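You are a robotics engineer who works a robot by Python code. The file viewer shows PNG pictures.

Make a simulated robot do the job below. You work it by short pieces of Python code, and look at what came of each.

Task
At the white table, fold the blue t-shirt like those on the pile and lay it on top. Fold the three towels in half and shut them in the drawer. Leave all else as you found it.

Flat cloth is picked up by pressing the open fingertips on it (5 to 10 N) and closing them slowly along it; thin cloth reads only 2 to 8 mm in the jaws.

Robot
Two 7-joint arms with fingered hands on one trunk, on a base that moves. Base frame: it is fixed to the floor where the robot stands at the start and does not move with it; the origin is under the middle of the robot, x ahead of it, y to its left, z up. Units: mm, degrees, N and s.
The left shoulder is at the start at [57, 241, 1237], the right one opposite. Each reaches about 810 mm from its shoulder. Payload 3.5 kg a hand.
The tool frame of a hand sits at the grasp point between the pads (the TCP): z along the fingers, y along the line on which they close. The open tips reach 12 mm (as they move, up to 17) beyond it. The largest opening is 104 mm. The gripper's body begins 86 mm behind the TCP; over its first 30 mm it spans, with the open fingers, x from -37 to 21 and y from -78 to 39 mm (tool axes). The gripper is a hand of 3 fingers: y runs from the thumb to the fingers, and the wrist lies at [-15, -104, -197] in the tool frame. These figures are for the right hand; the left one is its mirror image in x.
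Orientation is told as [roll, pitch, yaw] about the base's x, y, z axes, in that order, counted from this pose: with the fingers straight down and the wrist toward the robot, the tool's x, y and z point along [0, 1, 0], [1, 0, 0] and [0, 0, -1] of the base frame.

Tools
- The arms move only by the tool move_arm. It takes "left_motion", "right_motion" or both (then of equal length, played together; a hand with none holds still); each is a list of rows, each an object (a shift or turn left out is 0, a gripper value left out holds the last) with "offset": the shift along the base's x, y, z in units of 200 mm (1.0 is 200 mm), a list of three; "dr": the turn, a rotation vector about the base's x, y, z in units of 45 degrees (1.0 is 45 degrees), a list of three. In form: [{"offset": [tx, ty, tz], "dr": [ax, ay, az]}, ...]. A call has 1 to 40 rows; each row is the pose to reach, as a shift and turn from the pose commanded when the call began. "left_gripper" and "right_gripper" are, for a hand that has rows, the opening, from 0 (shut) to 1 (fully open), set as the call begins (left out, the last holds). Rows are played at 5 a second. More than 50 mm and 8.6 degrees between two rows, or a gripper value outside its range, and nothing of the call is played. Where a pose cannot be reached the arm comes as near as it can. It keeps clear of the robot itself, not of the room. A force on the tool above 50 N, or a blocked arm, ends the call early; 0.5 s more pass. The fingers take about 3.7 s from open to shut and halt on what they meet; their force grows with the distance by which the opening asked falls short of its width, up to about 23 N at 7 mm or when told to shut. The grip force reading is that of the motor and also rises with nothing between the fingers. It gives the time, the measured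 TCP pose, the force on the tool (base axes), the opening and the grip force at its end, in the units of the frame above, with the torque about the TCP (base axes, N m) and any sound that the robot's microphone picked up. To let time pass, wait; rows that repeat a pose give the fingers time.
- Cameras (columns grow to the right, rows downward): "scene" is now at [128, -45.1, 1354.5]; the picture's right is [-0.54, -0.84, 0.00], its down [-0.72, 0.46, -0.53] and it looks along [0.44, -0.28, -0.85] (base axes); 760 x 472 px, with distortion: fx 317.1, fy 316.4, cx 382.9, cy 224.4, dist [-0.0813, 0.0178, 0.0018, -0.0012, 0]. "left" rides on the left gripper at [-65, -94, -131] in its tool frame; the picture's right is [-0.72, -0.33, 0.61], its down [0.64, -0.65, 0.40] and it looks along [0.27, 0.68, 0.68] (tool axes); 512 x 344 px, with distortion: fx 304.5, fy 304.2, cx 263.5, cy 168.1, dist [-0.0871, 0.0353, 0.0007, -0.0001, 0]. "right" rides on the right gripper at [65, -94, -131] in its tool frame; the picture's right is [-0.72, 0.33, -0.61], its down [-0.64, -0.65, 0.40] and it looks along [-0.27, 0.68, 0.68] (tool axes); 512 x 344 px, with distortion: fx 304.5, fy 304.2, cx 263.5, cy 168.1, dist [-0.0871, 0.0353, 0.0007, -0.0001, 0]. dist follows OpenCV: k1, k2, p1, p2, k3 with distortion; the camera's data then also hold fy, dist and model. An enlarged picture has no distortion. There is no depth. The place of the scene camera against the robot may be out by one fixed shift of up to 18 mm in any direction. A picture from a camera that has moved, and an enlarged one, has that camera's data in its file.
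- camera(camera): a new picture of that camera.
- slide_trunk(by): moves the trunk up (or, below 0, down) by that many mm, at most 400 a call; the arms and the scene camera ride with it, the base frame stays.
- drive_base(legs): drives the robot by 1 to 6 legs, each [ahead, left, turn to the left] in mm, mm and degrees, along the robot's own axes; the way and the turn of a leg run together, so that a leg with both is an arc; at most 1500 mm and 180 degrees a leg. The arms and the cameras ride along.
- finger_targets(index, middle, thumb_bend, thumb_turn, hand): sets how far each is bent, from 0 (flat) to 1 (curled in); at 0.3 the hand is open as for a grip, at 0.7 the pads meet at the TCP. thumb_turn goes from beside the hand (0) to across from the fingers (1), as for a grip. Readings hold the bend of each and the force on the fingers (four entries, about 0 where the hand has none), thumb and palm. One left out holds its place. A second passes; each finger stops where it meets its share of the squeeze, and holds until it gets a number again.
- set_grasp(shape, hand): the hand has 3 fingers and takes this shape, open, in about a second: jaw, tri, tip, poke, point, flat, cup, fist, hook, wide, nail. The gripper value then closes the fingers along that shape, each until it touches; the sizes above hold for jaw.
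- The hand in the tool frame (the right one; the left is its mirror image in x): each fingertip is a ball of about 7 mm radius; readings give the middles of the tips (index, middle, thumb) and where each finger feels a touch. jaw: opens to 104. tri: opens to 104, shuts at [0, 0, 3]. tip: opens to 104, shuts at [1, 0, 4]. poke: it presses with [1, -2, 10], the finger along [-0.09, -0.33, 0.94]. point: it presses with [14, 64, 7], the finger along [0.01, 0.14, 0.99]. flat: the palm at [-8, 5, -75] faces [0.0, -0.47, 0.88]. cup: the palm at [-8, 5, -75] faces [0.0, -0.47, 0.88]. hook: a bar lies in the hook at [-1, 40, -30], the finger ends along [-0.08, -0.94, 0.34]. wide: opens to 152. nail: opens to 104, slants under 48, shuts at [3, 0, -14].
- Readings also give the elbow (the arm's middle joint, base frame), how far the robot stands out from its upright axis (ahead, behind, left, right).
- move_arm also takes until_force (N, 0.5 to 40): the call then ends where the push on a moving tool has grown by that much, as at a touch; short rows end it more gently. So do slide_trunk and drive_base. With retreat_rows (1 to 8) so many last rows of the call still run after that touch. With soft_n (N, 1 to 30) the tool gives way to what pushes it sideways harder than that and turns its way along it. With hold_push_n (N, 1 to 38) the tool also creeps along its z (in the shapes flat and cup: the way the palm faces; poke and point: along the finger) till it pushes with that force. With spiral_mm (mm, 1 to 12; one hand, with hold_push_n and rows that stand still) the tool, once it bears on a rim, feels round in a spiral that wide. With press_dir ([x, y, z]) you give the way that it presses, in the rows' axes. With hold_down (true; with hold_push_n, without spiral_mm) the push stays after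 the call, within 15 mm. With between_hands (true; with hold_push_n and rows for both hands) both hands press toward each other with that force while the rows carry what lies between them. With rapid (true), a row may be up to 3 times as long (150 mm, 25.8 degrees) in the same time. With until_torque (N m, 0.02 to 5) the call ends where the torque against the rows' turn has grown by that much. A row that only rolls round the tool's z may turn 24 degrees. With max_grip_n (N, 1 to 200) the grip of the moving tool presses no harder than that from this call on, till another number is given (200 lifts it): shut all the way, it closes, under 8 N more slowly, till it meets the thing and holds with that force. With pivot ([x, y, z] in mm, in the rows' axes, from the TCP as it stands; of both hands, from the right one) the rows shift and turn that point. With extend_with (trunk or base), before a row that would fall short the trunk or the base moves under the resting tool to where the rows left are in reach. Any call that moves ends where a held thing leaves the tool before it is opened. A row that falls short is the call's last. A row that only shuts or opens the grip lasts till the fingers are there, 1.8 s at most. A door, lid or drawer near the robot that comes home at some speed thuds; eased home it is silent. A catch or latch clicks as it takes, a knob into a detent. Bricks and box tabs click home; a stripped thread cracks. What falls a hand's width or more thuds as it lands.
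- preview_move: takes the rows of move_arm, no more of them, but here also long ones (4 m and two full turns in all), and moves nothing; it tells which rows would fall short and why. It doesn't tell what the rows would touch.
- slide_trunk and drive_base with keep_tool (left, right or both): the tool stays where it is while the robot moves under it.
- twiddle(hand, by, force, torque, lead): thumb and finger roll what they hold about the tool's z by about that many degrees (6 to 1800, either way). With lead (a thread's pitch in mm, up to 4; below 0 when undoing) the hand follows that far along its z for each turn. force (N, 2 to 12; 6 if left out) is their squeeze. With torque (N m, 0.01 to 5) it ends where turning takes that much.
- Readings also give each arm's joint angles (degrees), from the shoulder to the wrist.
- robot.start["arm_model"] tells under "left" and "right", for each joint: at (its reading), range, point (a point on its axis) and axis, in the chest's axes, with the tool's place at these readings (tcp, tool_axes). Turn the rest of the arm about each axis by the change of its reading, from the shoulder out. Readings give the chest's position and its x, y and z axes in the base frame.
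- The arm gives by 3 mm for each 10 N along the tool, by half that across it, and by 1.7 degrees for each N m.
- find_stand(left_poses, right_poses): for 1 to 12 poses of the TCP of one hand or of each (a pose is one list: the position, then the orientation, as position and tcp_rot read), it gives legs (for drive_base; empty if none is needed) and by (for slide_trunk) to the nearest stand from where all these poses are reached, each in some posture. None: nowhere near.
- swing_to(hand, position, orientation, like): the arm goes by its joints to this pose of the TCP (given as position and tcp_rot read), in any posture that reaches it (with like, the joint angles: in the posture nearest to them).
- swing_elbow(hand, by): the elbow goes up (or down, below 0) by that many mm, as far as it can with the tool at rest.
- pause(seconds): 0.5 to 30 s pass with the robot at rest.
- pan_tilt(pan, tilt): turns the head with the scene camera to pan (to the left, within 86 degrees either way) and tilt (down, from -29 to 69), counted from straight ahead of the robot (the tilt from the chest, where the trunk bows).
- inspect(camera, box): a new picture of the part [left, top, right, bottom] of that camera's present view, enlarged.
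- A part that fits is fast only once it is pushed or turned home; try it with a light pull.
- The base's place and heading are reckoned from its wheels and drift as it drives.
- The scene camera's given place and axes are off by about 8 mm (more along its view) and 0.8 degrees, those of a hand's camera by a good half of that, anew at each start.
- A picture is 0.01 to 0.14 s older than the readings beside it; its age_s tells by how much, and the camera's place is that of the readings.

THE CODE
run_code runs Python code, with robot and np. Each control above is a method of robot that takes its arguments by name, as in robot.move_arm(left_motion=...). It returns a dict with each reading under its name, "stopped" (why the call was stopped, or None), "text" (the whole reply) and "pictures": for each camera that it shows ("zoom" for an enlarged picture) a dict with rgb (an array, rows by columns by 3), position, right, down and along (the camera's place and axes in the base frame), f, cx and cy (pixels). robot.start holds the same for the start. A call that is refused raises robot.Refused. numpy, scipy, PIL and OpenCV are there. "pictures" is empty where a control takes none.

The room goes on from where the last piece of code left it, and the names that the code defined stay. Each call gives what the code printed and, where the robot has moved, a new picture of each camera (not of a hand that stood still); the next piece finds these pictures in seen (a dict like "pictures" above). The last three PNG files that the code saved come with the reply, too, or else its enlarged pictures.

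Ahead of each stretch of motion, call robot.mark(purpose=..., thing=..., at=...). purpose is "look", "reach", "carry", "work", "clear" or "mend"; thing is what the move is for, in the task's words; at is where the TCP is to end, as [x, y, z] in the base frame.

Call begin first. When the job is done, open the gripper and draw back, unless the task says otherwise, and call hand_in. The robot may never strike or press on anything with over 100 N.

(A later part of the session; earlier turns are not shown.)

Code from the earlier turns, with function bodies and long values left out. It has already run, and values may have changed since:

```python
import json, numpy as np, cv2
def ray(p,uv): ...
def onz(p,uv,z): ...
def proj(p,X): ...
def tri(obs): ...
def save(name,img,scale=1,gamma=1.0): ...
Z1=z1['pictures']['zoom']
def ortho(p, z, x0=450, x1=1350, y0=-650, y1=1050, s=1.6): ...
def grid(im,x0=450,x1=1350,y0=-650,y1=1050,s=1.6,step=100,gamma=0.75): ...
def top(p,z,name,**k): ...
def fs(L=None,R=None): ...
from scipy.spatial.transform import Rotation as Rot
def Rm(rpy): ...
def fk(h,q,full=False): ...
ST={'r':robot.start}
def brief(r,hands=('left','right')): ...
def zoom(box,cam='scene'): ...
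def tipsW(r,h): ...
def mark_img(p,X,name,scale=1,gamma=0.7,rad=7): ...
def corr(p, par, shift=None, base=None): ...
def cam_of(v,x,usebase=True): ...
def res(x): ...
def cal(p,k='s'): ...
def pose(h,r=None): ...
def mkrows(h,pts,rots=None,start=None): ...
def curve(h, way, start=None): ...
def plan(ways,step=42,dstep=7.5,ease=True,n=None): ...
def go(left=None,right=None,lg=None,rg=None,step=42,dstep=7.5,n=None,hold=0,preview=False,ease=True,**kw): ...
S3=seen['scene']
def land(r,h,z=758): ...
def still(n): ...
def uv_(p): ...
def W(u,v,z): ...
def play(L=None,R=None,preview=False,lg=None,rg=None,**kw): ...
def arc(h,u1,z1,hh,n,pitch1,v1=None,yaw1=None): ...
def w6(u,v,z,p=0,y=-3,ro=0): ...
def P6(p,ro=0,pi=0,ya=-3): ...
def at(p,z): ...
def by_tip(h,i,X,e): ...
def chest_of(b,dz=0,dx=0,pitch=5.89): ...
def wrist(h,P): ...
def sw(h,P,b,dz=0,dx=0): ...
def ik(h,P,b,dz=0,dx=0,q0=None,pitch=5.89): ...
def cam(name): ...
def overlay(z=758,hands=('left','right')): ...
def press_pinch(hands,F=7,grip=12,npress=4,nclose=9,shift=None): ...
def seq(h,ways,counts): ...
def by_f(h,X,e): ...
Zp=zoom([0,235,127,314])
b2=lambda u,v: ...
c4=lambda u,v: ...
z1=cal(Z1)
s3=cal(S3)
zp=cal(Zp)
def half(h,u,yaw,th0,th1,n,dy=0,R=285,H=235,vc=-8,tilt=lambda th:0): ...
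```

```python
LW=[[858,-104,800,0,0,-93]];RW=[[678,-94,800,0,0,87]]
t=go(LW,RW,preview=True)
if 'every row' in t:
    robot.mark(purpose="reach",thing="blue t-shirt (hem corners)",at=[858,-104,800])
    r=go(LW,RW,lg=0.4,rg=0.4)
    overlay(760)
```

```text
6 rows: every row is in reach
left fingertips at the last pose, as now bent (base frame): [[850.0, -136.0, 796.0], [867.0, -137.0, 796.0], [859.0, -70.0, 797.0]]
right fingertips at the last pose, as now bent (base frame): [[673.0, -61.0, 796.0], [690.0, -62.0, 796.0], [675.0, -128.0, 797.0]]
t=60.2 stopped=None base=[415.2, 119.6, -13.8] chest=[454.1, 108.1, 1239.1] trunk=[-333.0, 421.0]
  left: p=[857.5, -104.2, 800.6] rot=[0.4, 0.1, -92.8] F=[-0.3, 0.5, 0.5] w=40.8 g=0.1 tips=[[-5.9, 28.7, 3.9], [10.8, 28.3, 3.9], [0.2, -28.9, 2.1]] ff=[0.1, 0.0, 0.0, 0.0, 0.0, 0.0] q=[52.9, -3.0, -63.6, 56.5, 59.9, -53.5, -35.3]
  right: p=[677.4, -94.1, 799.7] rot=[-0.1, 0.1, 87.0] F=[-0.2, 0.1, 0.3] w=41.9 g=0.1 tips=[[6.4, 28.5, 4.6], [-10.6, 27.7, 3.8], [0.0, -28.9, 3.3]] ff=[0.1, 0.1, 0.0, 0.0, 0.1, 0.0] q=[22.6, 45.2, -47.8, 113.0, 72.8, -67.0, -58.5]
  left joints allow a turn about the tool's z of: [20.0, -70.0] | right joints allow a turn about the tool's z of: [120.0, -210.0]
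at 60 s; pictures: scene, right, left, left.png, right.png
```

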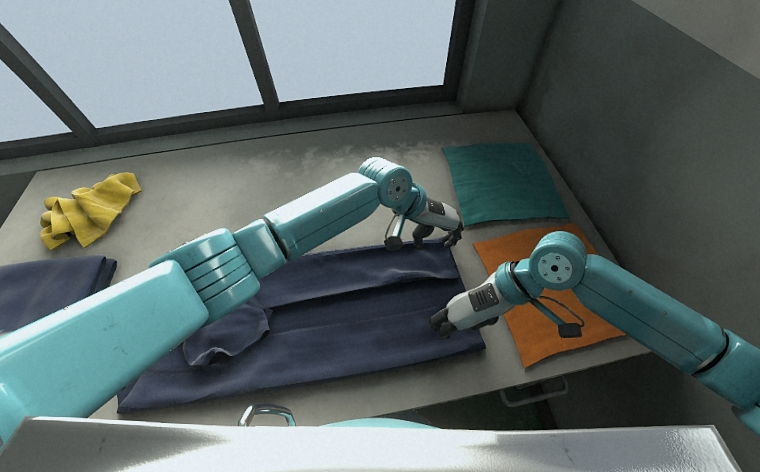

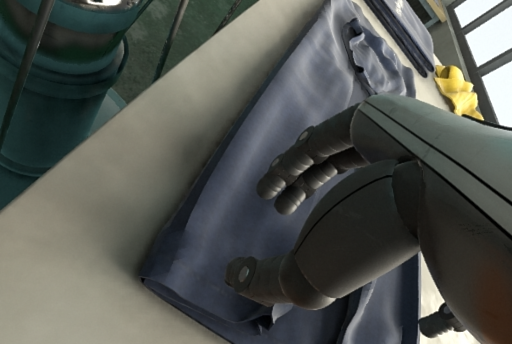

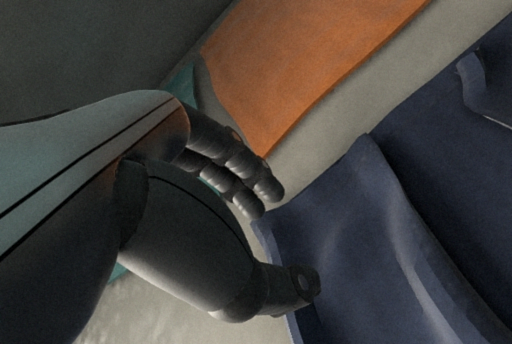

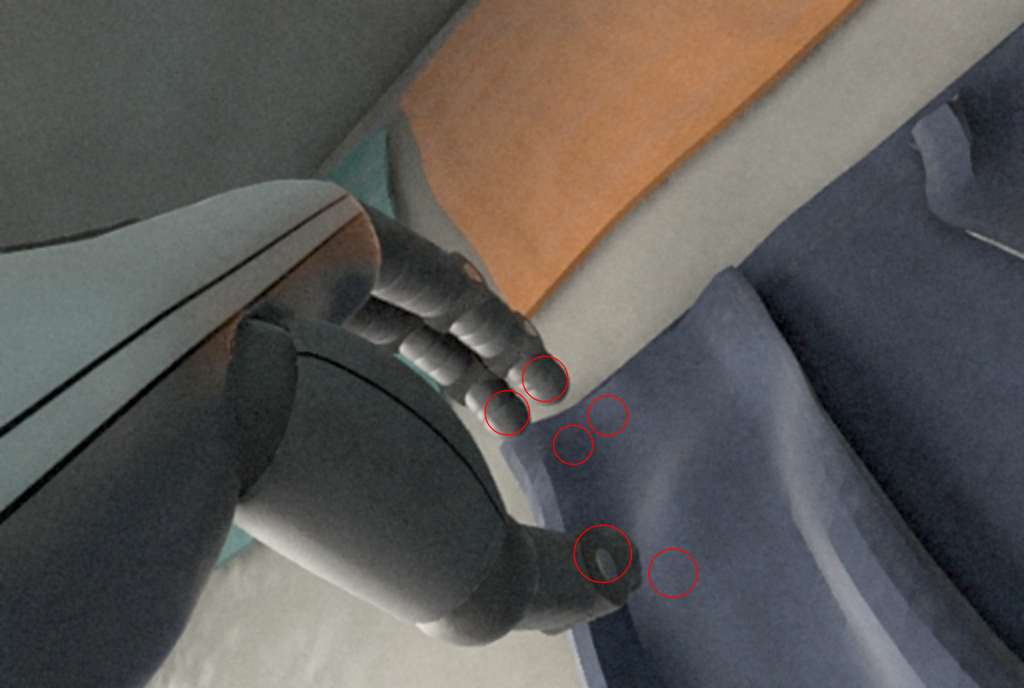

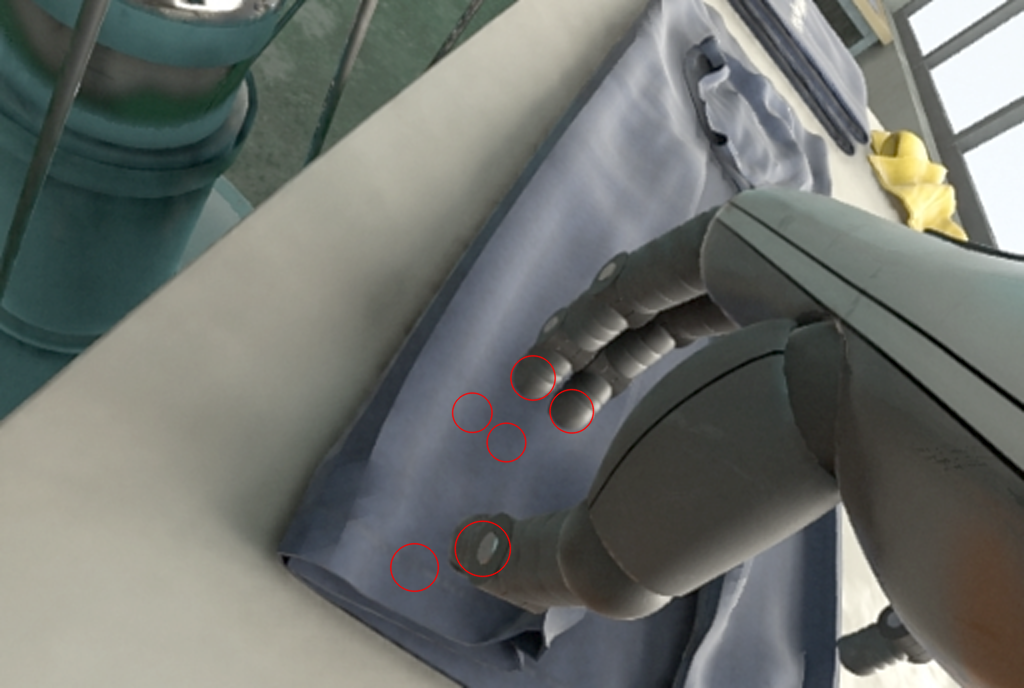

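```python
robot.mark(purpose="reach",thing="blue t-shirt (hem corners)",at=[858,-104,764])
r=go([[858,-105,769,0,0,-93]],[[677,-97,769,0,0,87]],step=20)
robot.mark(purpose="work",thing="blue t-shirt (pinch hem corners)",at=[858,-104,764])
r=press_pinch(('left','right'),grip=15,nclose=6)
S5=cam('scene');top(cal(S5),760,'c.png',x0=500,x1=1250,y0=-260,y1=700,s=1.0,step=50)
```

```text
t=61.1 stopped=None base=[415.2, 119.6, -13.8] chest=[454.6, 108.1, 1238.1] trunk=[-333.0, 421.0]
  left: p=[858.2, -104.5, 768.1] rot=[0.0, 0.1, -93.2] F=[-0.3, 0.3, 1.4] w=40.8 g=0.1 tips=[[-5.9, 28.7, 3.9], [10.8, 28.3, 3.9], [0.2, -28.9, 2.1]] ff=[0.0, 0.0, 0.0, 0.0, 0.1, 0.0] q=[55.1, -4.9, -71.0, 47.0, 69.6, -46.3, -41.0]
  right: p=[677.6, -96.5, 769.3] rot=[-0.1, 0.1, 86.8] F=[-0.1, 0.2, 0.8] w=41.9 g=0.0 tips=[[6.4, 28.5, 4.6], [-10.6, 27.7, 3.8], [0.0, -28.9, 3.3]] ff=[0.1, 0.0, 0.1, 0.0, 0.0, 0.0] q=[21.2, 43.6, -48.8, 107.8, 72.2, -64.3, -62.9]
  left joints allow a turn about the tool's z of: [10.0, -80.0] | right joints allow a turn about the tool's z of: [120.0, -200.0]
t=62.4 stopped=None base=[415.2, 119.6, -13.8] chest=[453.9, 108.3, 1238.1] trunk=[-333.0, 421.0]
  left: p=[858.3, -105.0, 765.3] rot=[0.0, 0.0, -93.2] F=[-0.3, 0.8, 5.9] w=41.3 g=0.1 tips=[[-5.9, 28.7, 3.9], [10.8, 28.3, 3.9], [0.2, -28.9, 2.1]] ff=[0.0, 0.1, 0.0, 0.1, 0.1, 0.1] q=[54.9, -5.5, -70.6, 45.6, 69.9, -45.9, -42.3]
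  right: p=[677.4, -96.5, 765.2] rot=[-0.2, 0.1, 86.8] F=[-0.1, -0.7, 7.1] w=42.1 g=0.1 tips=[[6.4, 28.5, 4.6], [-10.6, 27.7, 3.8], [0.0, -28.9, 3.3]] ff=[0.0, 0.0, 0.0, 0.1, 0.0, 0.0] q=[21.0, 43.3, -49.0, 107.0, 72.1, -63.9, -63.5]
  left joints allow a turn about the tool's z of: [10.0, -80.0] | right joints allow a turn about the tool's z of: [110.0, -200.0]
t=66.0 stopped=None base=[415.2, 119.5, -13.8] chest=[453.9, 108.4, 1238.1] trunk=[-333.0, 421.0]
  left: p=[858.5, -105.1, 765.3] rot=[0.0, -0.2, -93.2] F=[-0.5, -0.2, 6.6] w=0.3 g=15.0 tips=[[-5.2, 2.1, 3.8], [11.0, 3.1, 4.4], [1.4, -13.5, 3.5]] ff=[0.0, 0.1, 0.1, 0.1, 0.1, 0.0] q=[54.7, -5.4, -70.5, 45.7, 70.0, -45.7, -42.4]
  right: p=[678.0, -95.9, 765.9] rot=[-0.3, 0.0, 86.8] F=[0.7, 1.2, 7.1] w=0.0 g=14.9 tips=[[9.2, 2.9, 4.1], [-10.9, 4.8, 3.7], [0.4, -14.6, 3.1]] ff=[0.0, 0.1, 0.0, 0.1, 0.0, 0.1] q=[21.1, 43.3, -49.0, 107.1, 72.1, -63.8, -63.4]
  left joints allow a turn about the tool's z of: [10.0, -80.0] | right joints allow a turn about the tool's z of: [110.0, -200.0]
at 66 s; pictures: scene, right, left, c.png
```

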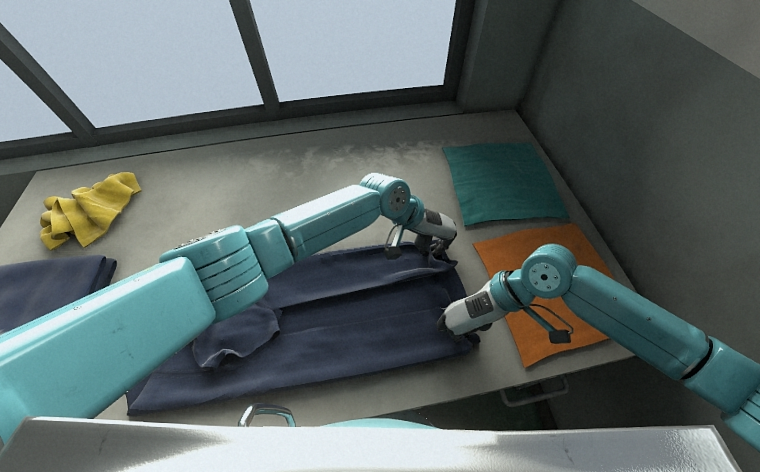

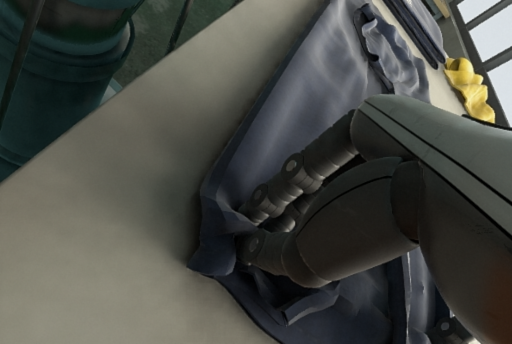

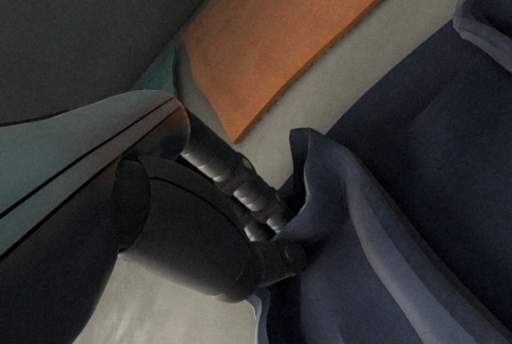

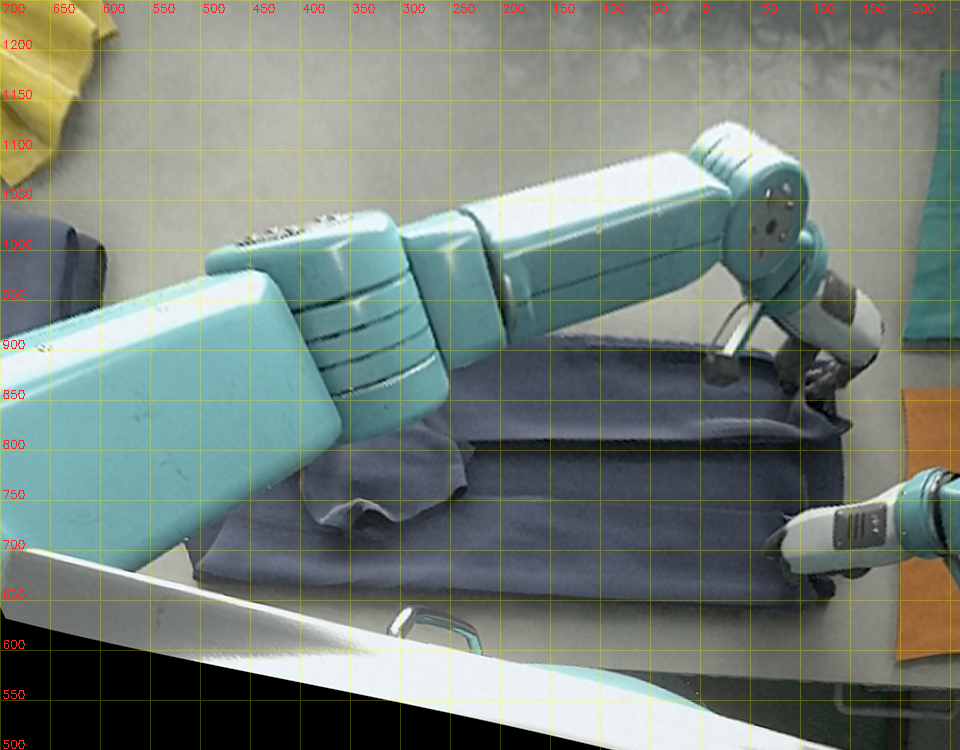

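```python
O=np.array([788,180,0.])
uL,vL=uv_(pose('left')[0]);uR,vR=uv_(pose('right')[0]);print(uL,vL,uR,vR)
def halfp(u,v0,v1,yaw,ths,H=235,z1=795):
    out=[]
    for th in ths:
        a=np.radians(th);f=(1-np.cos(a))/2
        out.append(np.r_[W(u,v0+(v1-v0)*f,765+(z1-765)*th/180+H*np.sin(a)),0,0,yaw])
    return np.array(out)
ths=[2,6,12,19,26,33,40,47,54,61,66,69]
L=halfp(uL,vL,256,-93,ths);R=halfp(uR,vR,273,87,ths)
t=play(L,R,preview=True)
if 'every row' in t:
    robot.mark(purpose="work",thing="blue t-shirt (fold in half)",at=list(L[-1,:3]))
    r=play(L,R)
```

```text
84.8337618973561 -281.1680864578032 -95.90053712309528 -281.1118940555554
every row is in reach
left fingertips at the last pose, as now bent (base frame): [[861.0, 65.0, 989.0], [877.0, 64.0, 989.0], [868.0, 82.0, 990.0]]
right fingertips at the last pose, as now bent (base frame): [[677.0, 84.0, 989.0], [697.0, 85.0, 989.0], [685.0, 67.0, 990.0]]
t=69.2 stopped=None base=[415.2, 119.6, -13.8] chest=[454.5, 107.9, 1238.0] trunk=[-333.0, 421.0]
  left: p=[866.7, 67.4, 993.5] rot=[-0.2, -0.1, -93.1] F=[0.0, -0.2, -0.3] w=0.0 g=14.8 tips=[[-5.2, 2.1, 3.8], [11.0, 3.1, 4.4], [1.4, -13.5, 3.5]] ff=[0.1, 0.1, 0.0, 0.1, 0.0, 0.0] q=[70.5, 36.3, -65.8, 106.0, 82.8, -67.5, -16.6]
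  right: p=[685.8, 80.8, 993.0] rot=[0.2, 0.0, 87.2] F=[0.1, -0.3, 0.0] w=0.0 g=15.3 tips=[[8.9, 0.2, 3.0], [-11.7, 4.3, 5.6], [0.0, -13.8, 3.7]] ff=[0.0, 0.0, 0.0, 0.0, 0.0, 0.0] q=[49.2, 15.3, -55.8, 128.6, 66.8, -91.7, -10.1]
  left joints allow a turn about the tool's z of: [160.0, -170.0] | right joints allow a turn about the tool's z of: [10.0, -190.0]
at 69 s; pictures: scene, right, left
```

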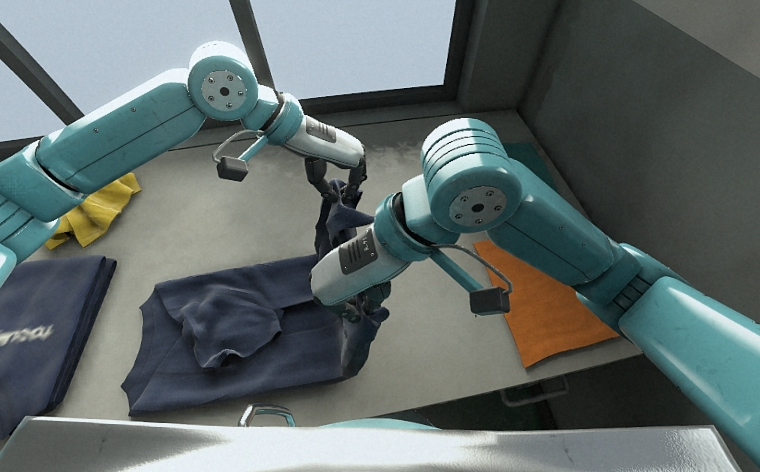

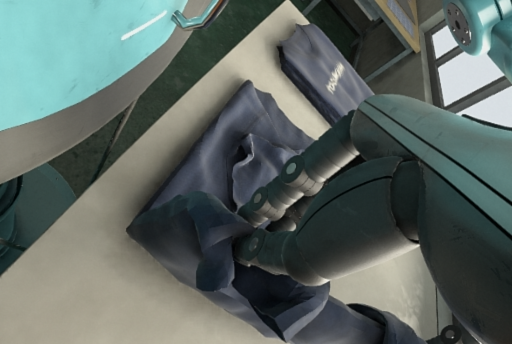

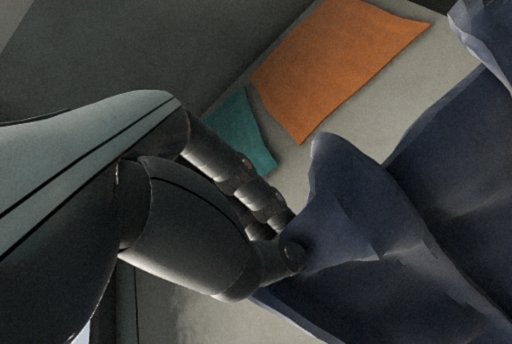

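```python
robot.mark(purpose="work",thing="blue t-shirt (fold in half)",at=[876,262,993])
r=brief(robot.drive_base(legs=[[-37,191.5,0]]))
print(uv_(pose('left')[0]),uv_(pose('right')[0]))
S5=cam('scene');top(cal(S5),760,'c.png',x0=500,x1=1250,y0=-160,y1=800,s=1.0,step=50)
```

```text
t=71.2 stopped=None base=[429.1, 310.0, -13.8] chest=[463.9, 303.1, 1238.0] trunk=[-332.0, 422.0]
  left: p=[876.3, 262.8, 993.3] rot=[-0.3, -0.1, -93.1] F=[-0.1, 0.8, 0.1] w=0.0 g=15.0 tips=[[-5.2, 2.1, 3.8], [11.0, 3.1, 4.4], [1.4, -13.5, 3.5]] ff=[0.0, 0.0, 0.0, 0.0, 0.0, 0.0] q=[70.5, 36.3, -65.8, 105.9, 82.9, -67.6, -16.7]
  right: p=[695.1, 275.7, 992.8] rot=[0.2, 0.0, 87.3] F=[-0.1, -0.1, 0.2] w=0.0 g=14.8 tips=[[8.9, 0.2, 3.0], [-11.7, 4.3, 5.6], [0.0, -13.8, 3.7]] ff=[0.1, 0.0, 0.0, 0.0, 0.1, 0.1] q=[49.1, 15.4, -55.8, 128.7, 66.9, -91.6, -10.2]
[84.   87.16] [-97.62  90.88]
at 71 s; pictures: scene, right, left, c.png
```

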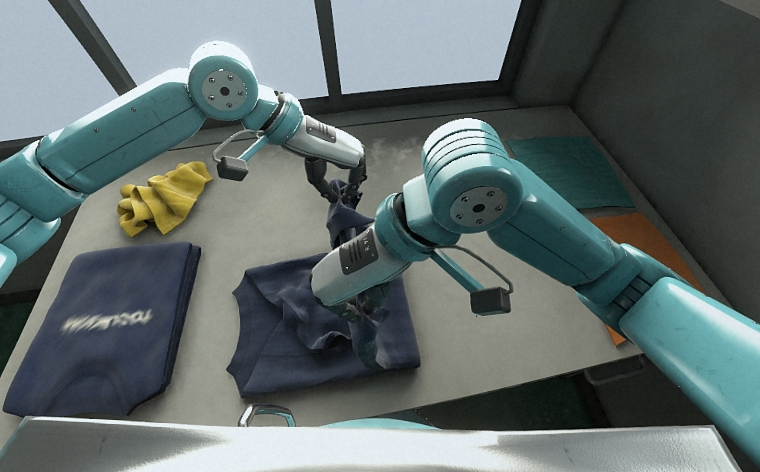

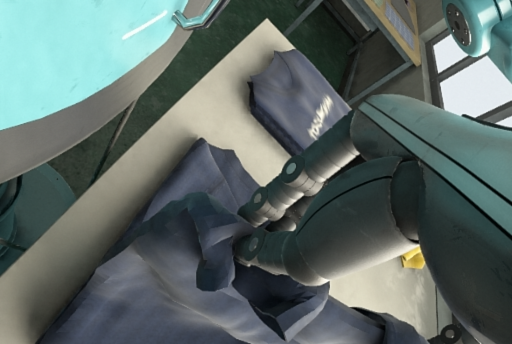

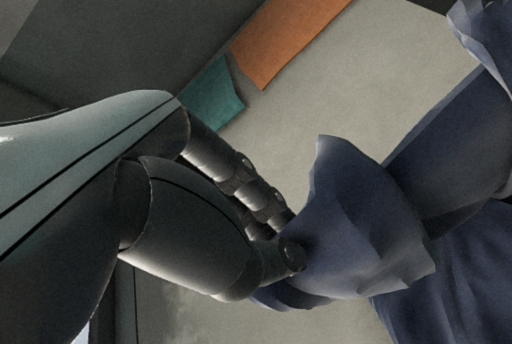

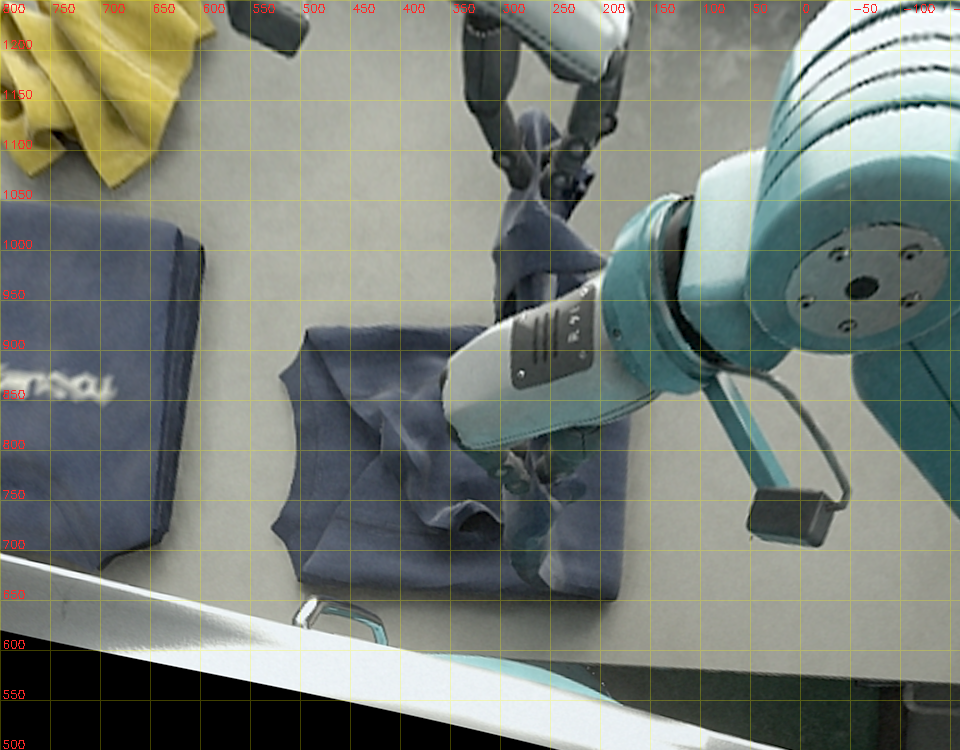

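```python
O=np.array([785,177,0.])
ths=[114,119,126,133,140,147,154,161,168,174,178,180]
L=halfp(uL+1,vL,256,-93,ths,z1=790);R=halfp(uR-1,vR,270,87,ths,z1=790)
t=play(L,R,preview=True)
if 'every row' in t:
    robot.mark(purpose="work",thing="blue t-shirt (fold in half)",at=list(L[-1,:3]))
    r=play(L,R)
    S5=cam('scene');top(cal(S5),768,'c.png',x0=550,x1=1100,y0=50,y1=750,s=0.8,step=50)
```

```text
right hand would fall short: row 4, 5, 6, 7, 8, 9, 10, 11, 12 (row 4: the arm would meet the robot's body; short by 13.0 mm and 0.0 degrees; another posture of the arm reaches the last pose; with extend_with the robot looks for a place from which the rows are in reach)
left fingertips at the last pose, as now bent (base frame): [[879.0, 425.0, 786.0], [894.0, 424.0, 786.0], [885.0, 442.0, 787.0]]
right fingertips at the last pose, as now bent (base frame): [[693.0, 453.0, 786.0], [714.0, 455.0, 785.0], [701.0, 437.0, 786.0]]
at 72 s; pictures: scene
```

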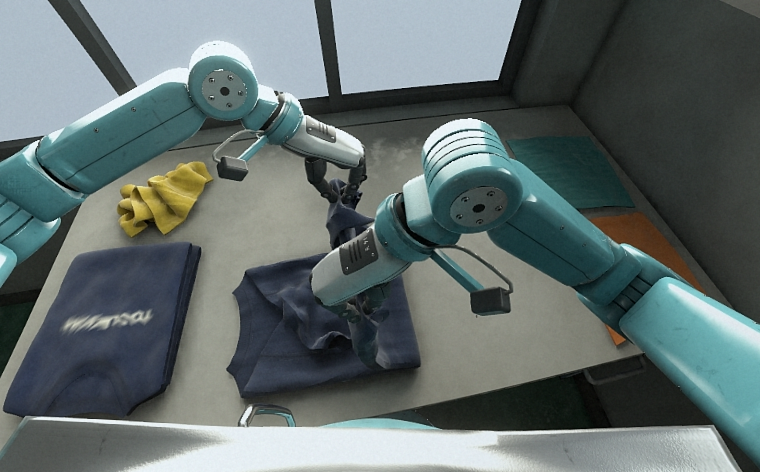

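```python
def lean(P,deg,dyaw=0,ramp=4):
    P=P.copy()
    for i in range(len(P)):
        f=min(1,(i+1)/ramp)
        P[i,3:]=Rot.from_matrix(Rm([0,deg*f,0])@Rm([0,0,dyaw*f])@Rm(P[i,3:])).as_euler('xyz',degrees=True)
    return P
for dg,dy in((10,0),(16,0),(10,10),(22,0)):
    print(dg,dy,robot.preview_move(left_motion=mkrows('left',L[:,:3],L[:,3:]),right_motion=mkrows('right',lean(R,dg,dy)[:,:3],lean(R,dg,dy)[:,3:]))['text'].split('\n')[0])
print(ST['r']['right_elbow'])
```

```text
10 0 every row is in reach
16 0 every row is in reach
10 10 every row is in reach
22 0 every row is in reach
[620.0, -43.0, 1031.0]
at 72 s; pictures: scene
```

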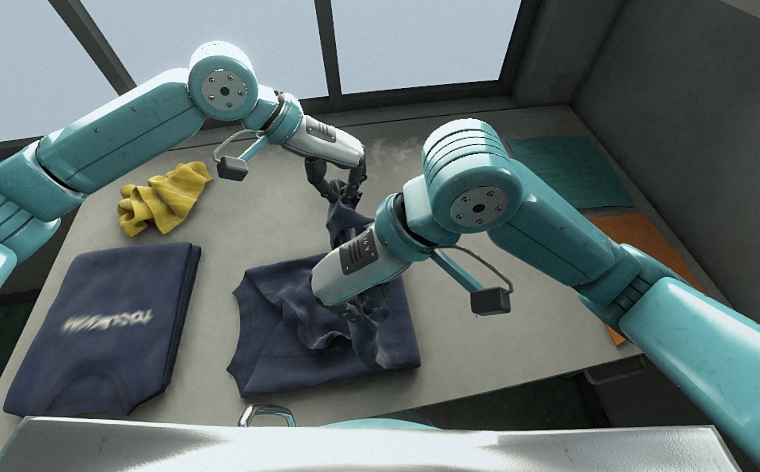

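```python
R=lean(R,12)
robot.mark(purpose="work",thing="blue t-shirt (fold in half)",at=list(L[-1,:3]))
r=play(L,R)
S5=cam('scene');top(cal(S5),768,'c.png',x0=550,x1=1100,y0=50,y1=750,s=0.8,step=50)
```

```text
t=74.9 stopped=None base=[429.2, 310.5, -13.8] chest=[463.7, 303.2, 1238.3] trunk=[-332.0, 422.0]
  left: p=[883.8, 428.7, 790.0] rot=[0.2, 0.1, -93.1] F=[0.1, 0.6, 2.0] w=0.0 g=14.6 tips=[[-5.2, 2.1, 3.8], [11.0, 3.1, 4.4], [1.4, -13.5, 3.5]] ff=[0.0, 0.1, 0.0, 0.0, 0.0, 0.0] q=[43.5, 53.9, -65.8, 93.4, 91.7, -47.5, -58.3]
  right: p=[702.0, 451.8, 790.8] rot=[12.0, 0.5, 87.0] F=[0.5, 0.0, 1.3] w=0.0 g=15.0 tips=[[8.9, 0.2, 3.0], [-11.7, 4.3, 5.6], [0.0, -13.8, 3.7]] ff=[0.0, 0.0, 0.1, 0.0, 0.0, 0.1] q=[49.3, -9.9, -88.7, 72.7, 67.5, -54.5, -21.7]
  left joints allow a turn about the tool's z of: [150.0, -60.0] | right joints allow a turn about the tool's z of: [60.0, -30.0]
at 75 s; pictures: scene, right, left, c.png
```

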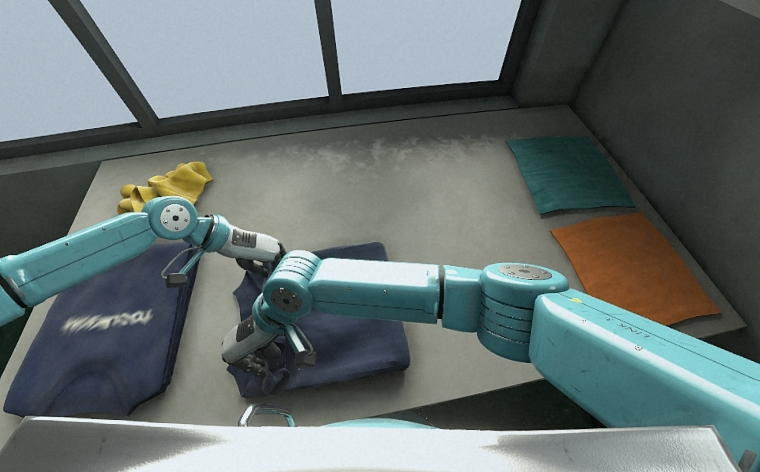

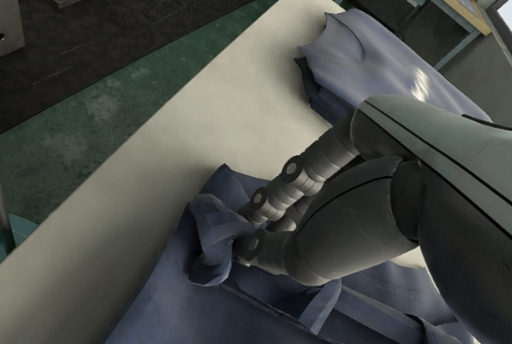

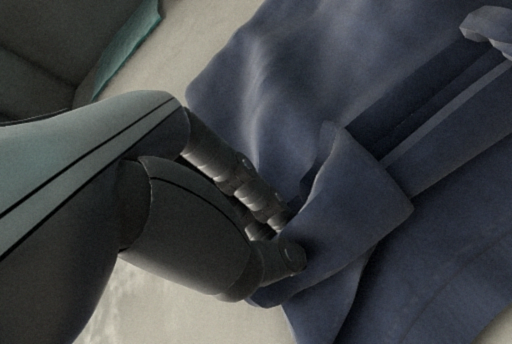

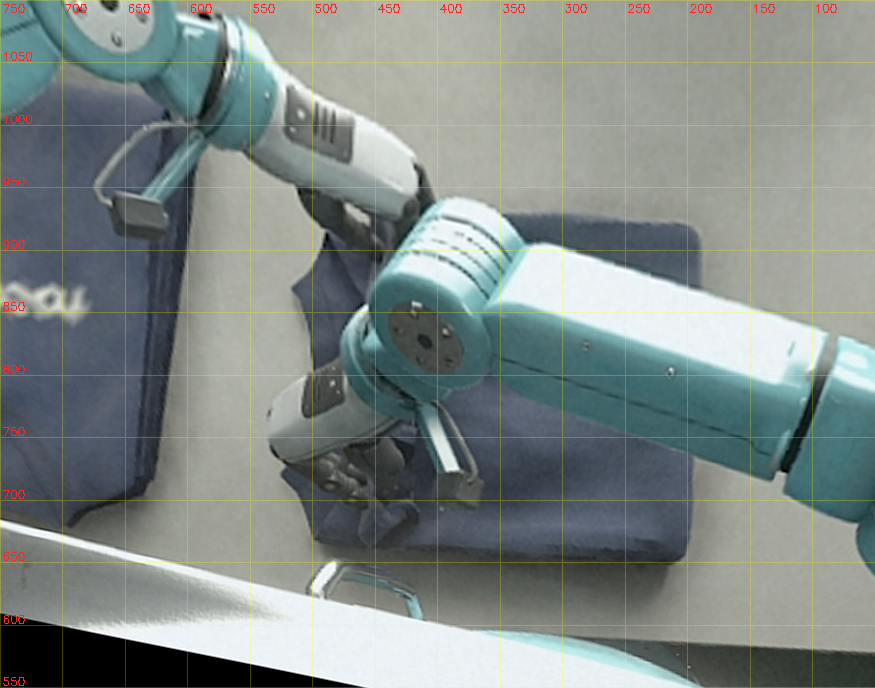

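```python
pl,el=pose('left');pr,er=pose('right')
robot.mark(purpose="clear",thing="blue t-shirt (hem)",at=list(pl+[0,-10,30]))
LW=[np.r_[pl+[0,0,0.5],el],np.r_[pl+[0,0,4],el],np.r_[pl+[0,-10,32],el]]
RW=[np.r_[pr+[0,0,0.5],er],np.r_[pr+[0,0,4],er],np.r_[pr+[0,-10,32],er]]
L=seq('left',LW,[2,3,3]);R=seq('right',RW,[2,3,3])
r=play(L,R,lg=0.55,rg=0.55)
Lc=cal(cam('left'),'l');Rc=cal(cam('right'),'r')
top(Lc,772,'a.png',x0=600,x1=1000,y0=150,y1=600,s=0.7,step=50);top(Rc,772,'b.png',x0=600,x1=1000,y0=150,y1=600,s=0.7,step=50)
Za=zoom([200,230,420,405]);save('c.png',Za['rgb'],1,0.6)
```

```text
t=77.8 stopped=None base=[429.2, 310.5, -13.8] chest=[463.8, 303.2, 1238.3] trunk=[-332.0, 422.0]
  left: p=[883.5, 418.8, 822.4] rot=[0.2, 0.1, -93.1] F=[-0.5, 0.9, 0.1] w=57.4 g=0.2 tips=[[-6.6, 36.1, 3.9], [11.0, 35.6, 3.9], [-0.3, -37.2, 2.6]] ff=[0.0, 0.0, 0.1, 0.1, 0.0, 0.0] q=[46.1, 55.3, -65.0, 98.6, 89.8, -50.2, -52.1]
  right: p=[701.8, 441.2, 822.2] rot=[12.0, 0.5, 87.0] F=[0.0, -0.1, 0.0] w=56.5 g=0.2 tips=[[6.0, 36.2, 4.1], [-11.1, 36.2, 4.2], [0.0, -36.4, 2.6]] ff=[0.0, 0.1, 0.1, 0.0, 0.1, 0.0] q=[51.8, -7.0, -87.1, 80.6, 67.0, -58.1, -16.8]
  left joints allow a turn about the tool's z of: [150.0, -60.0] | right joints allow a turn about the tool's z of: [70.0, -40.0]
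at 78 s; pictures: scene, right, left, a.png, b.png, c.png
```

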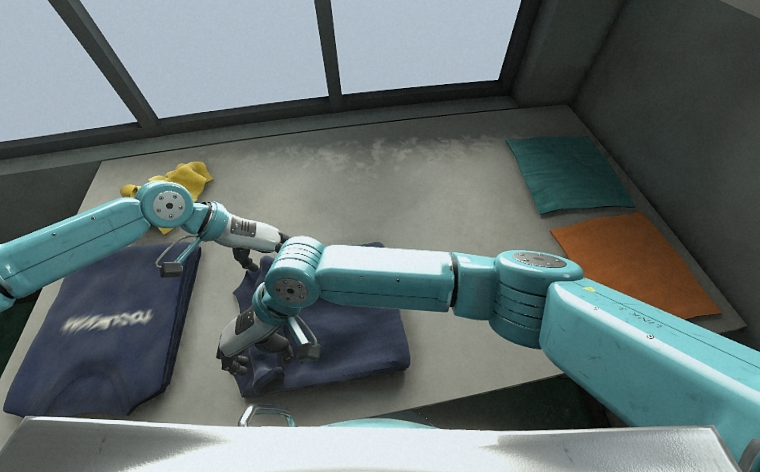

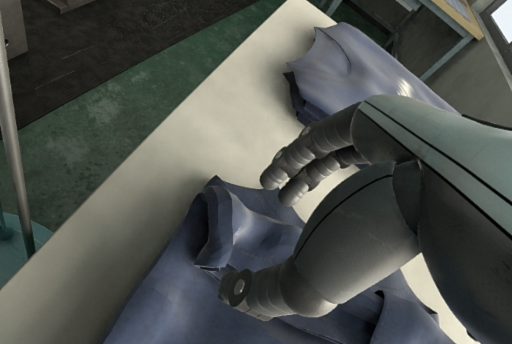

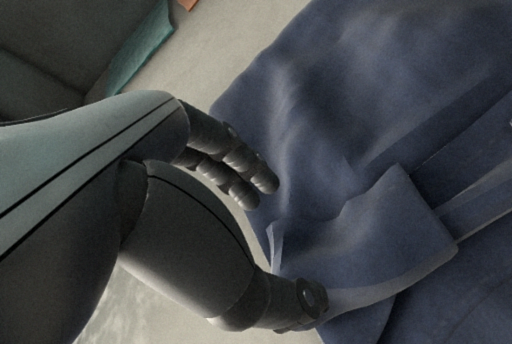

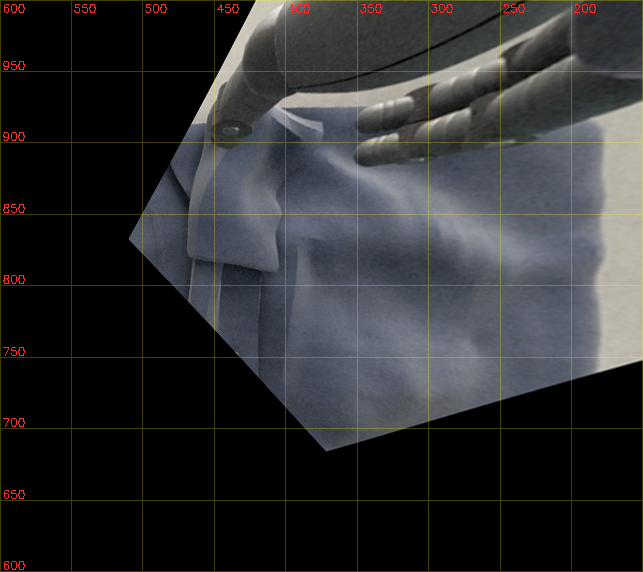

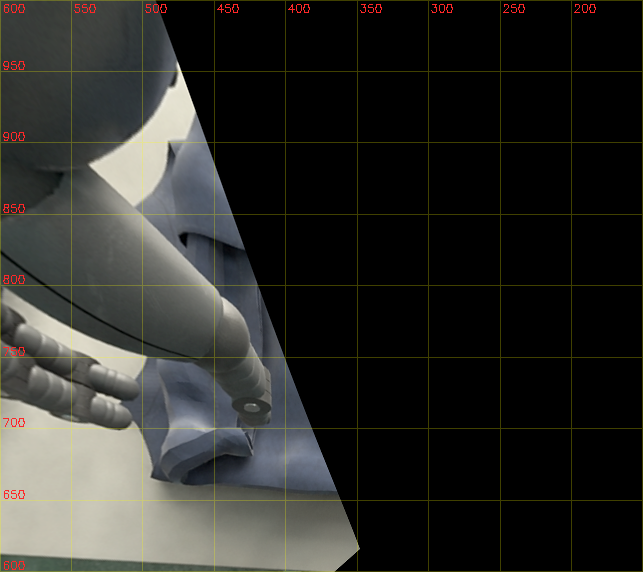

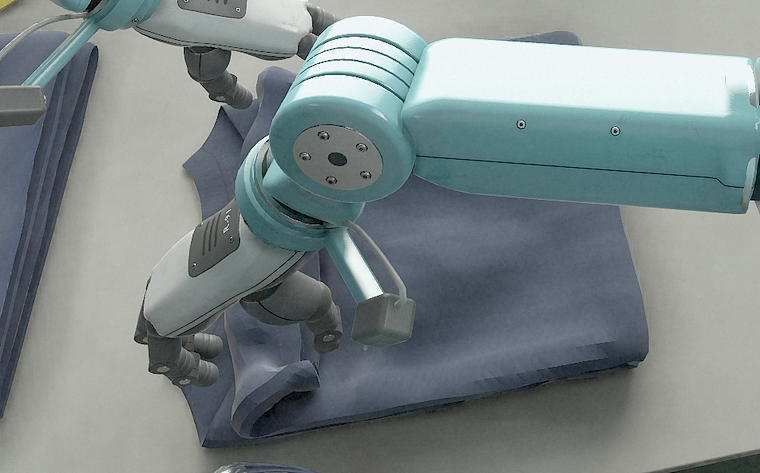

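```python
za=cal(Za)
print(tri([(Lc,(458,252)),(Rc,(378,291))]))
print(tri([(za,(318,388)),(Rc,(196,265))]))
print(tri([(za,(203,446)),(Rc,(216,175))]))
print(tri([(za,(232,420)),(Rc,(205,190))]))
for z in (775,785,795): print(z,onz(Lc,[(397,165),(345,205),(280,222),(420,168),(480,175)],z).tolist())
save('a.png',Lc['rgb'],2,0.55);save('b.png',Rc['rgb'],2,0.55)
print(tipsW(ST['r'],'left'),tipsW(ST['r'],'right'))
```

```text
(array([823.4, 469.5, 779.1]), [1.8, 1.8])
(array([681.1, 418.7, 785.3]), [0.1, 0.1])
(array([666.8, 496.3, 769.9]), [0.2, 0.2])
(array([668.6, 467.7, 792.1]), [5.4, 5.4])
775 [[811.4, 409.3, 775.0], [853.0, 406.5, 775.0], [899.7, 381.5, 775.0], [803.5, 421.0, 775.0], [785.6, 446.7, 775.0]]
785 [[812.3, 415.0, 785.0], [851.6, 412.4, 785.0], [895.7, 388.7, 785.0], [804.8, 426.1, 785.0], [787.9, 450.3, 785.0]]
795 [[813.1, 420.7, 795.0], [850.1, 418.2, 795.0], [891.6, 396.0, 795.0], [806.1, 431.2, 795.0], [790.3, 454.0, 795.0]]
[[874.97 383.12 818.41]
 [892.57 382.66 818.48]
 [885.22 455.97 819.86]] [[696.98 477.68 819.12]
 [713.66 476.77 815.47]
 [699.35 404.86 819.97]]
at 78 s; pictures: a.png, b.png
```

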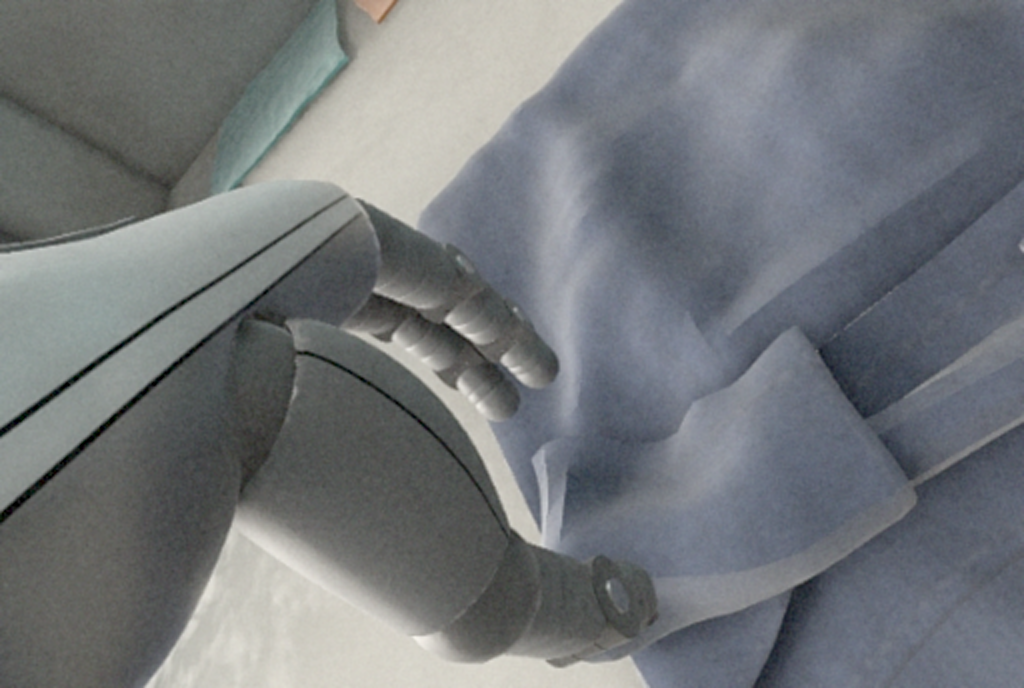

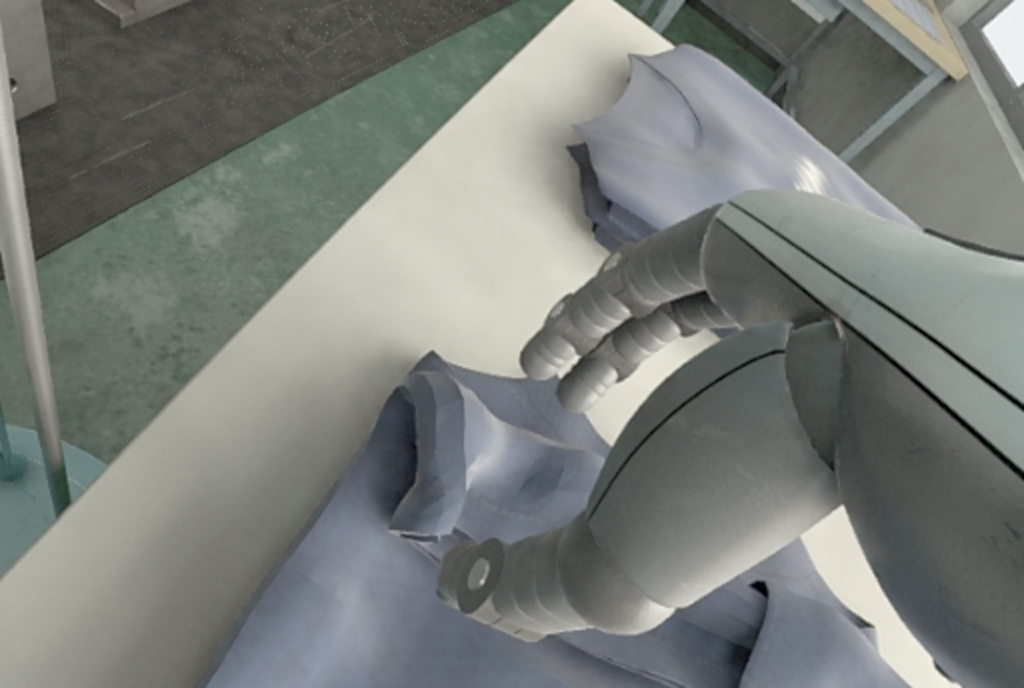

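```python
eL=[0,16,-93];eR=[13,-16,87]
LW=[by_f('left',(868,382,800),[0,11,-93]),by_f('left',(866,386,780),eL),by_f('left',(869,445,781),eL),by_f('left',(873,500,781),eL),by_f('left',(875,540,783),eL),by_f('left',(885,548,825),[0,10,-88])]
RW=[by_tip('right',2,(706,394,800),[12,-11,87]),by_tip('right',2,(707,396,779),eR),by_tip('right',2,(710,450,779),eR),by_tip('right',2,(713,503,779),eR),by_tip('right',2,(715,540,783),[14,-20,87]),by_tip('right',2,(720,535,825),[16,-20,87])]
t=go(LW,RW,step=22,dstep=7,preview=True)
if 'every row' in t:
    robot.mark(purpose="work",thing="blue t-shirt (smooth out the turned-back hem)",at=list(LW[-1][:3]))
    r=go(LW,RW,step=22,dstep=7)
    Za=zoom([200,230,420,405]);save('c.png',Za['rgb'],1,0.6)
```

```text
13 rows: right hand would fall short: row 8, 9, 10, 11, 12, 13 (row 8: the arm would meet the robot's body; short by 10.0 mm and 0.0 degrees; the last pose is in reach with the trunk moved by -50.0 mm; with extend_with the robot looks for a place from which the rows are in reach)
left fingertips at the last pose, as now bent (base frame): [[877.0, 547.0, 825.0], [894.0, 547.0, 825.0], [880.0, 619.0, 838.0]]
right fingertips at the last pose, as now bent (base frame): [[718.0, 603.0, 850.0], [734.0, 604.0, 845.0], [720.0, 535.0, 824.0]]
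at 78 s; pictures: scene
```

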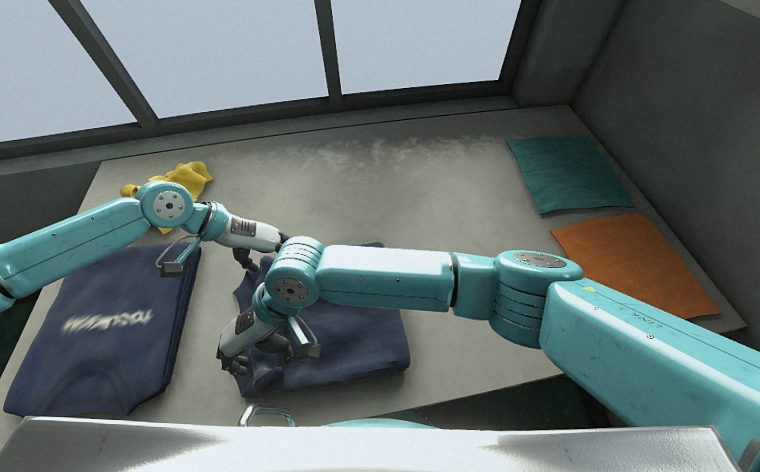

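```python
for ro,p2,p3,yend,ya in((13,-26,-36,530,87),(20,-26,-36,530,87),(20,-26,-34,520,95),(8,-30,-42,530,87),(20,-28,-40,520,80)):
    RW=[by_tip('right',2,(706,394,800),[12,-11,87]),by_tip('right',2,(707,396,779),[13,-16,87]),by_tip('right',2,(712,450,779),[(13+ro)/2,(p2-16)/2,87]),by_tip('right',2,(718,495,779),[ro,p2,ya]),by_tip('right',2,(722,yend,784),[ro,p3,ya]),by_tip('right',2,(730,yend-10,825),[ro,p3,ya])]
    out=plan({'right':RW},22,7)['right']
    print(ro,p2,p3,yend,ya,robot.preview_move(right_motion=mkrows('right',out[:,:3],out[:,3:]))['text'].split('\n')[0][:130])
```

```text
13 -26 -36 530 87 right hand would fall short: row 8, 9, 10 (row 8: the arm would meet the robot's body; short by 9.0 mm and 1.0 degrees; another po
20 -26 -36 530 87 right hand would fall short: row 7, 8, 9, 10, 11, 12 (row 7: the arm would meet the robot's body; short by 4.0 mm and 1.0 degrees;
20 -26 -34 520 95 right hand would fall short: row 7, 8, 9, 10, 11 (row 7: the arm would meet the robot's body; short by 18.0 mm and 6.0 degrees; th
8 -30 -42 530 87 right hand would fall short: row 9 (row 9: the arm would meet the robot's body; short by 20.0 mm and 8.0 degrees; another posture 
20 -28 -40 520 80 right hand would fall short: row 8, 9, 10 (row 8: the arm would meet the robot's body; short by 12.0 mm and 3.0 degrees; another p
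at 78 s; pictures: scene
```

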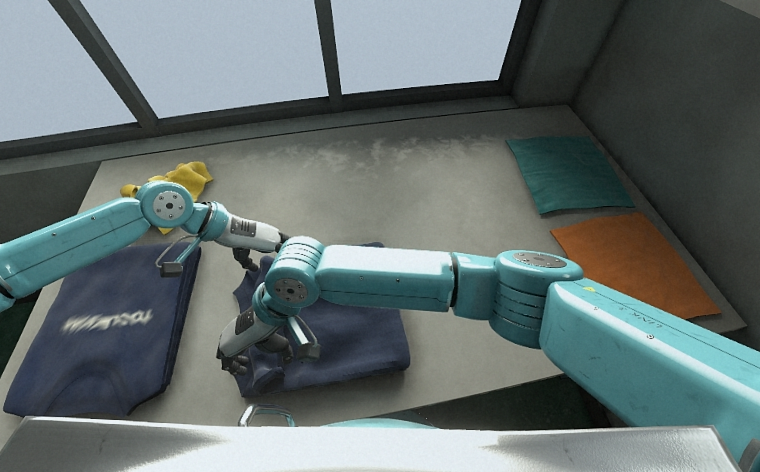

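```python
robot.mark(purpose="reach",thing="blue t-shirt (turned-back hem)",at=list(pose('right')[0]))
r=brief(robot.drive_base(legs=[[-8,0,24]],keep_tool='both'))
eR=[8,-16,87]
RW=[by_tip('right',2,(706,394,800),[10,-11,87]),by_tip('right',2,(707,396,779),eR),by_tip('right',2,(710,450,779),eR),by_tip('right',2,(713,503,779),[8,-19,87]),by_tip('right',2,(715,538,783),[8,-23,87]),by_tip('right',2,(722,535,825),[8,-23,85])]
t=go(LW,RW,step=22,dstep=7,preview=True)
```

```text
t=82.0 stopped=None base=[421.2, 314.5, 10.2] chest=[456.6, 318.8, 1238.1] trunk=[-332.0, 422.0]
  left: p=[883.5, 420.5, 821.7] rot=[-0.3, 0.1, -92.8] F=[-0.3, 0.9, 0.2] w=57.4 g=0.0 tips=[[-6.6, 36.1, 3.9], [11.0, 35.6, 3.9], [-0.3, -37.2, 2.6]] ff=[0.0, 0.1, 0.0, 0.1, 0.1, 0.0] q=[60.4, 16.4, -70.6, 65.2, 90.1, -65.3, -67.6]
  right: p=[701.3, 442.7, 821.9] rot=[11.8, 0.5, 87.4] F=[0.0, -0.3, 0.3] w=56.5 g=0.0 tips=[[6.0, 36.2, 4.1], [-11.1, 36.2, 4.2], [0.0, -36.4, 2.6]] ff=[0.1, 0.1, 0.1, 0.0, 0.1, 0.1] q=[49.4, 17.8, -81.5, 102.2, 54.8, -54.6, 4.2]
13 rows: every row is in reach
left fingertips at the last pose, as now bent (base frame): [[877.0, 548.0, 825.0], [894.0, 548.0, 825.0], [880.0, 619.0, 839.0]]
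right fingertips at the last pose, as now bent (base frame): [[722.0, 602.0, 853.0], [738.0, 602.0, 851.0], [722.0, 535.0, 824.0]]
at 82 s; pictures: scene
```

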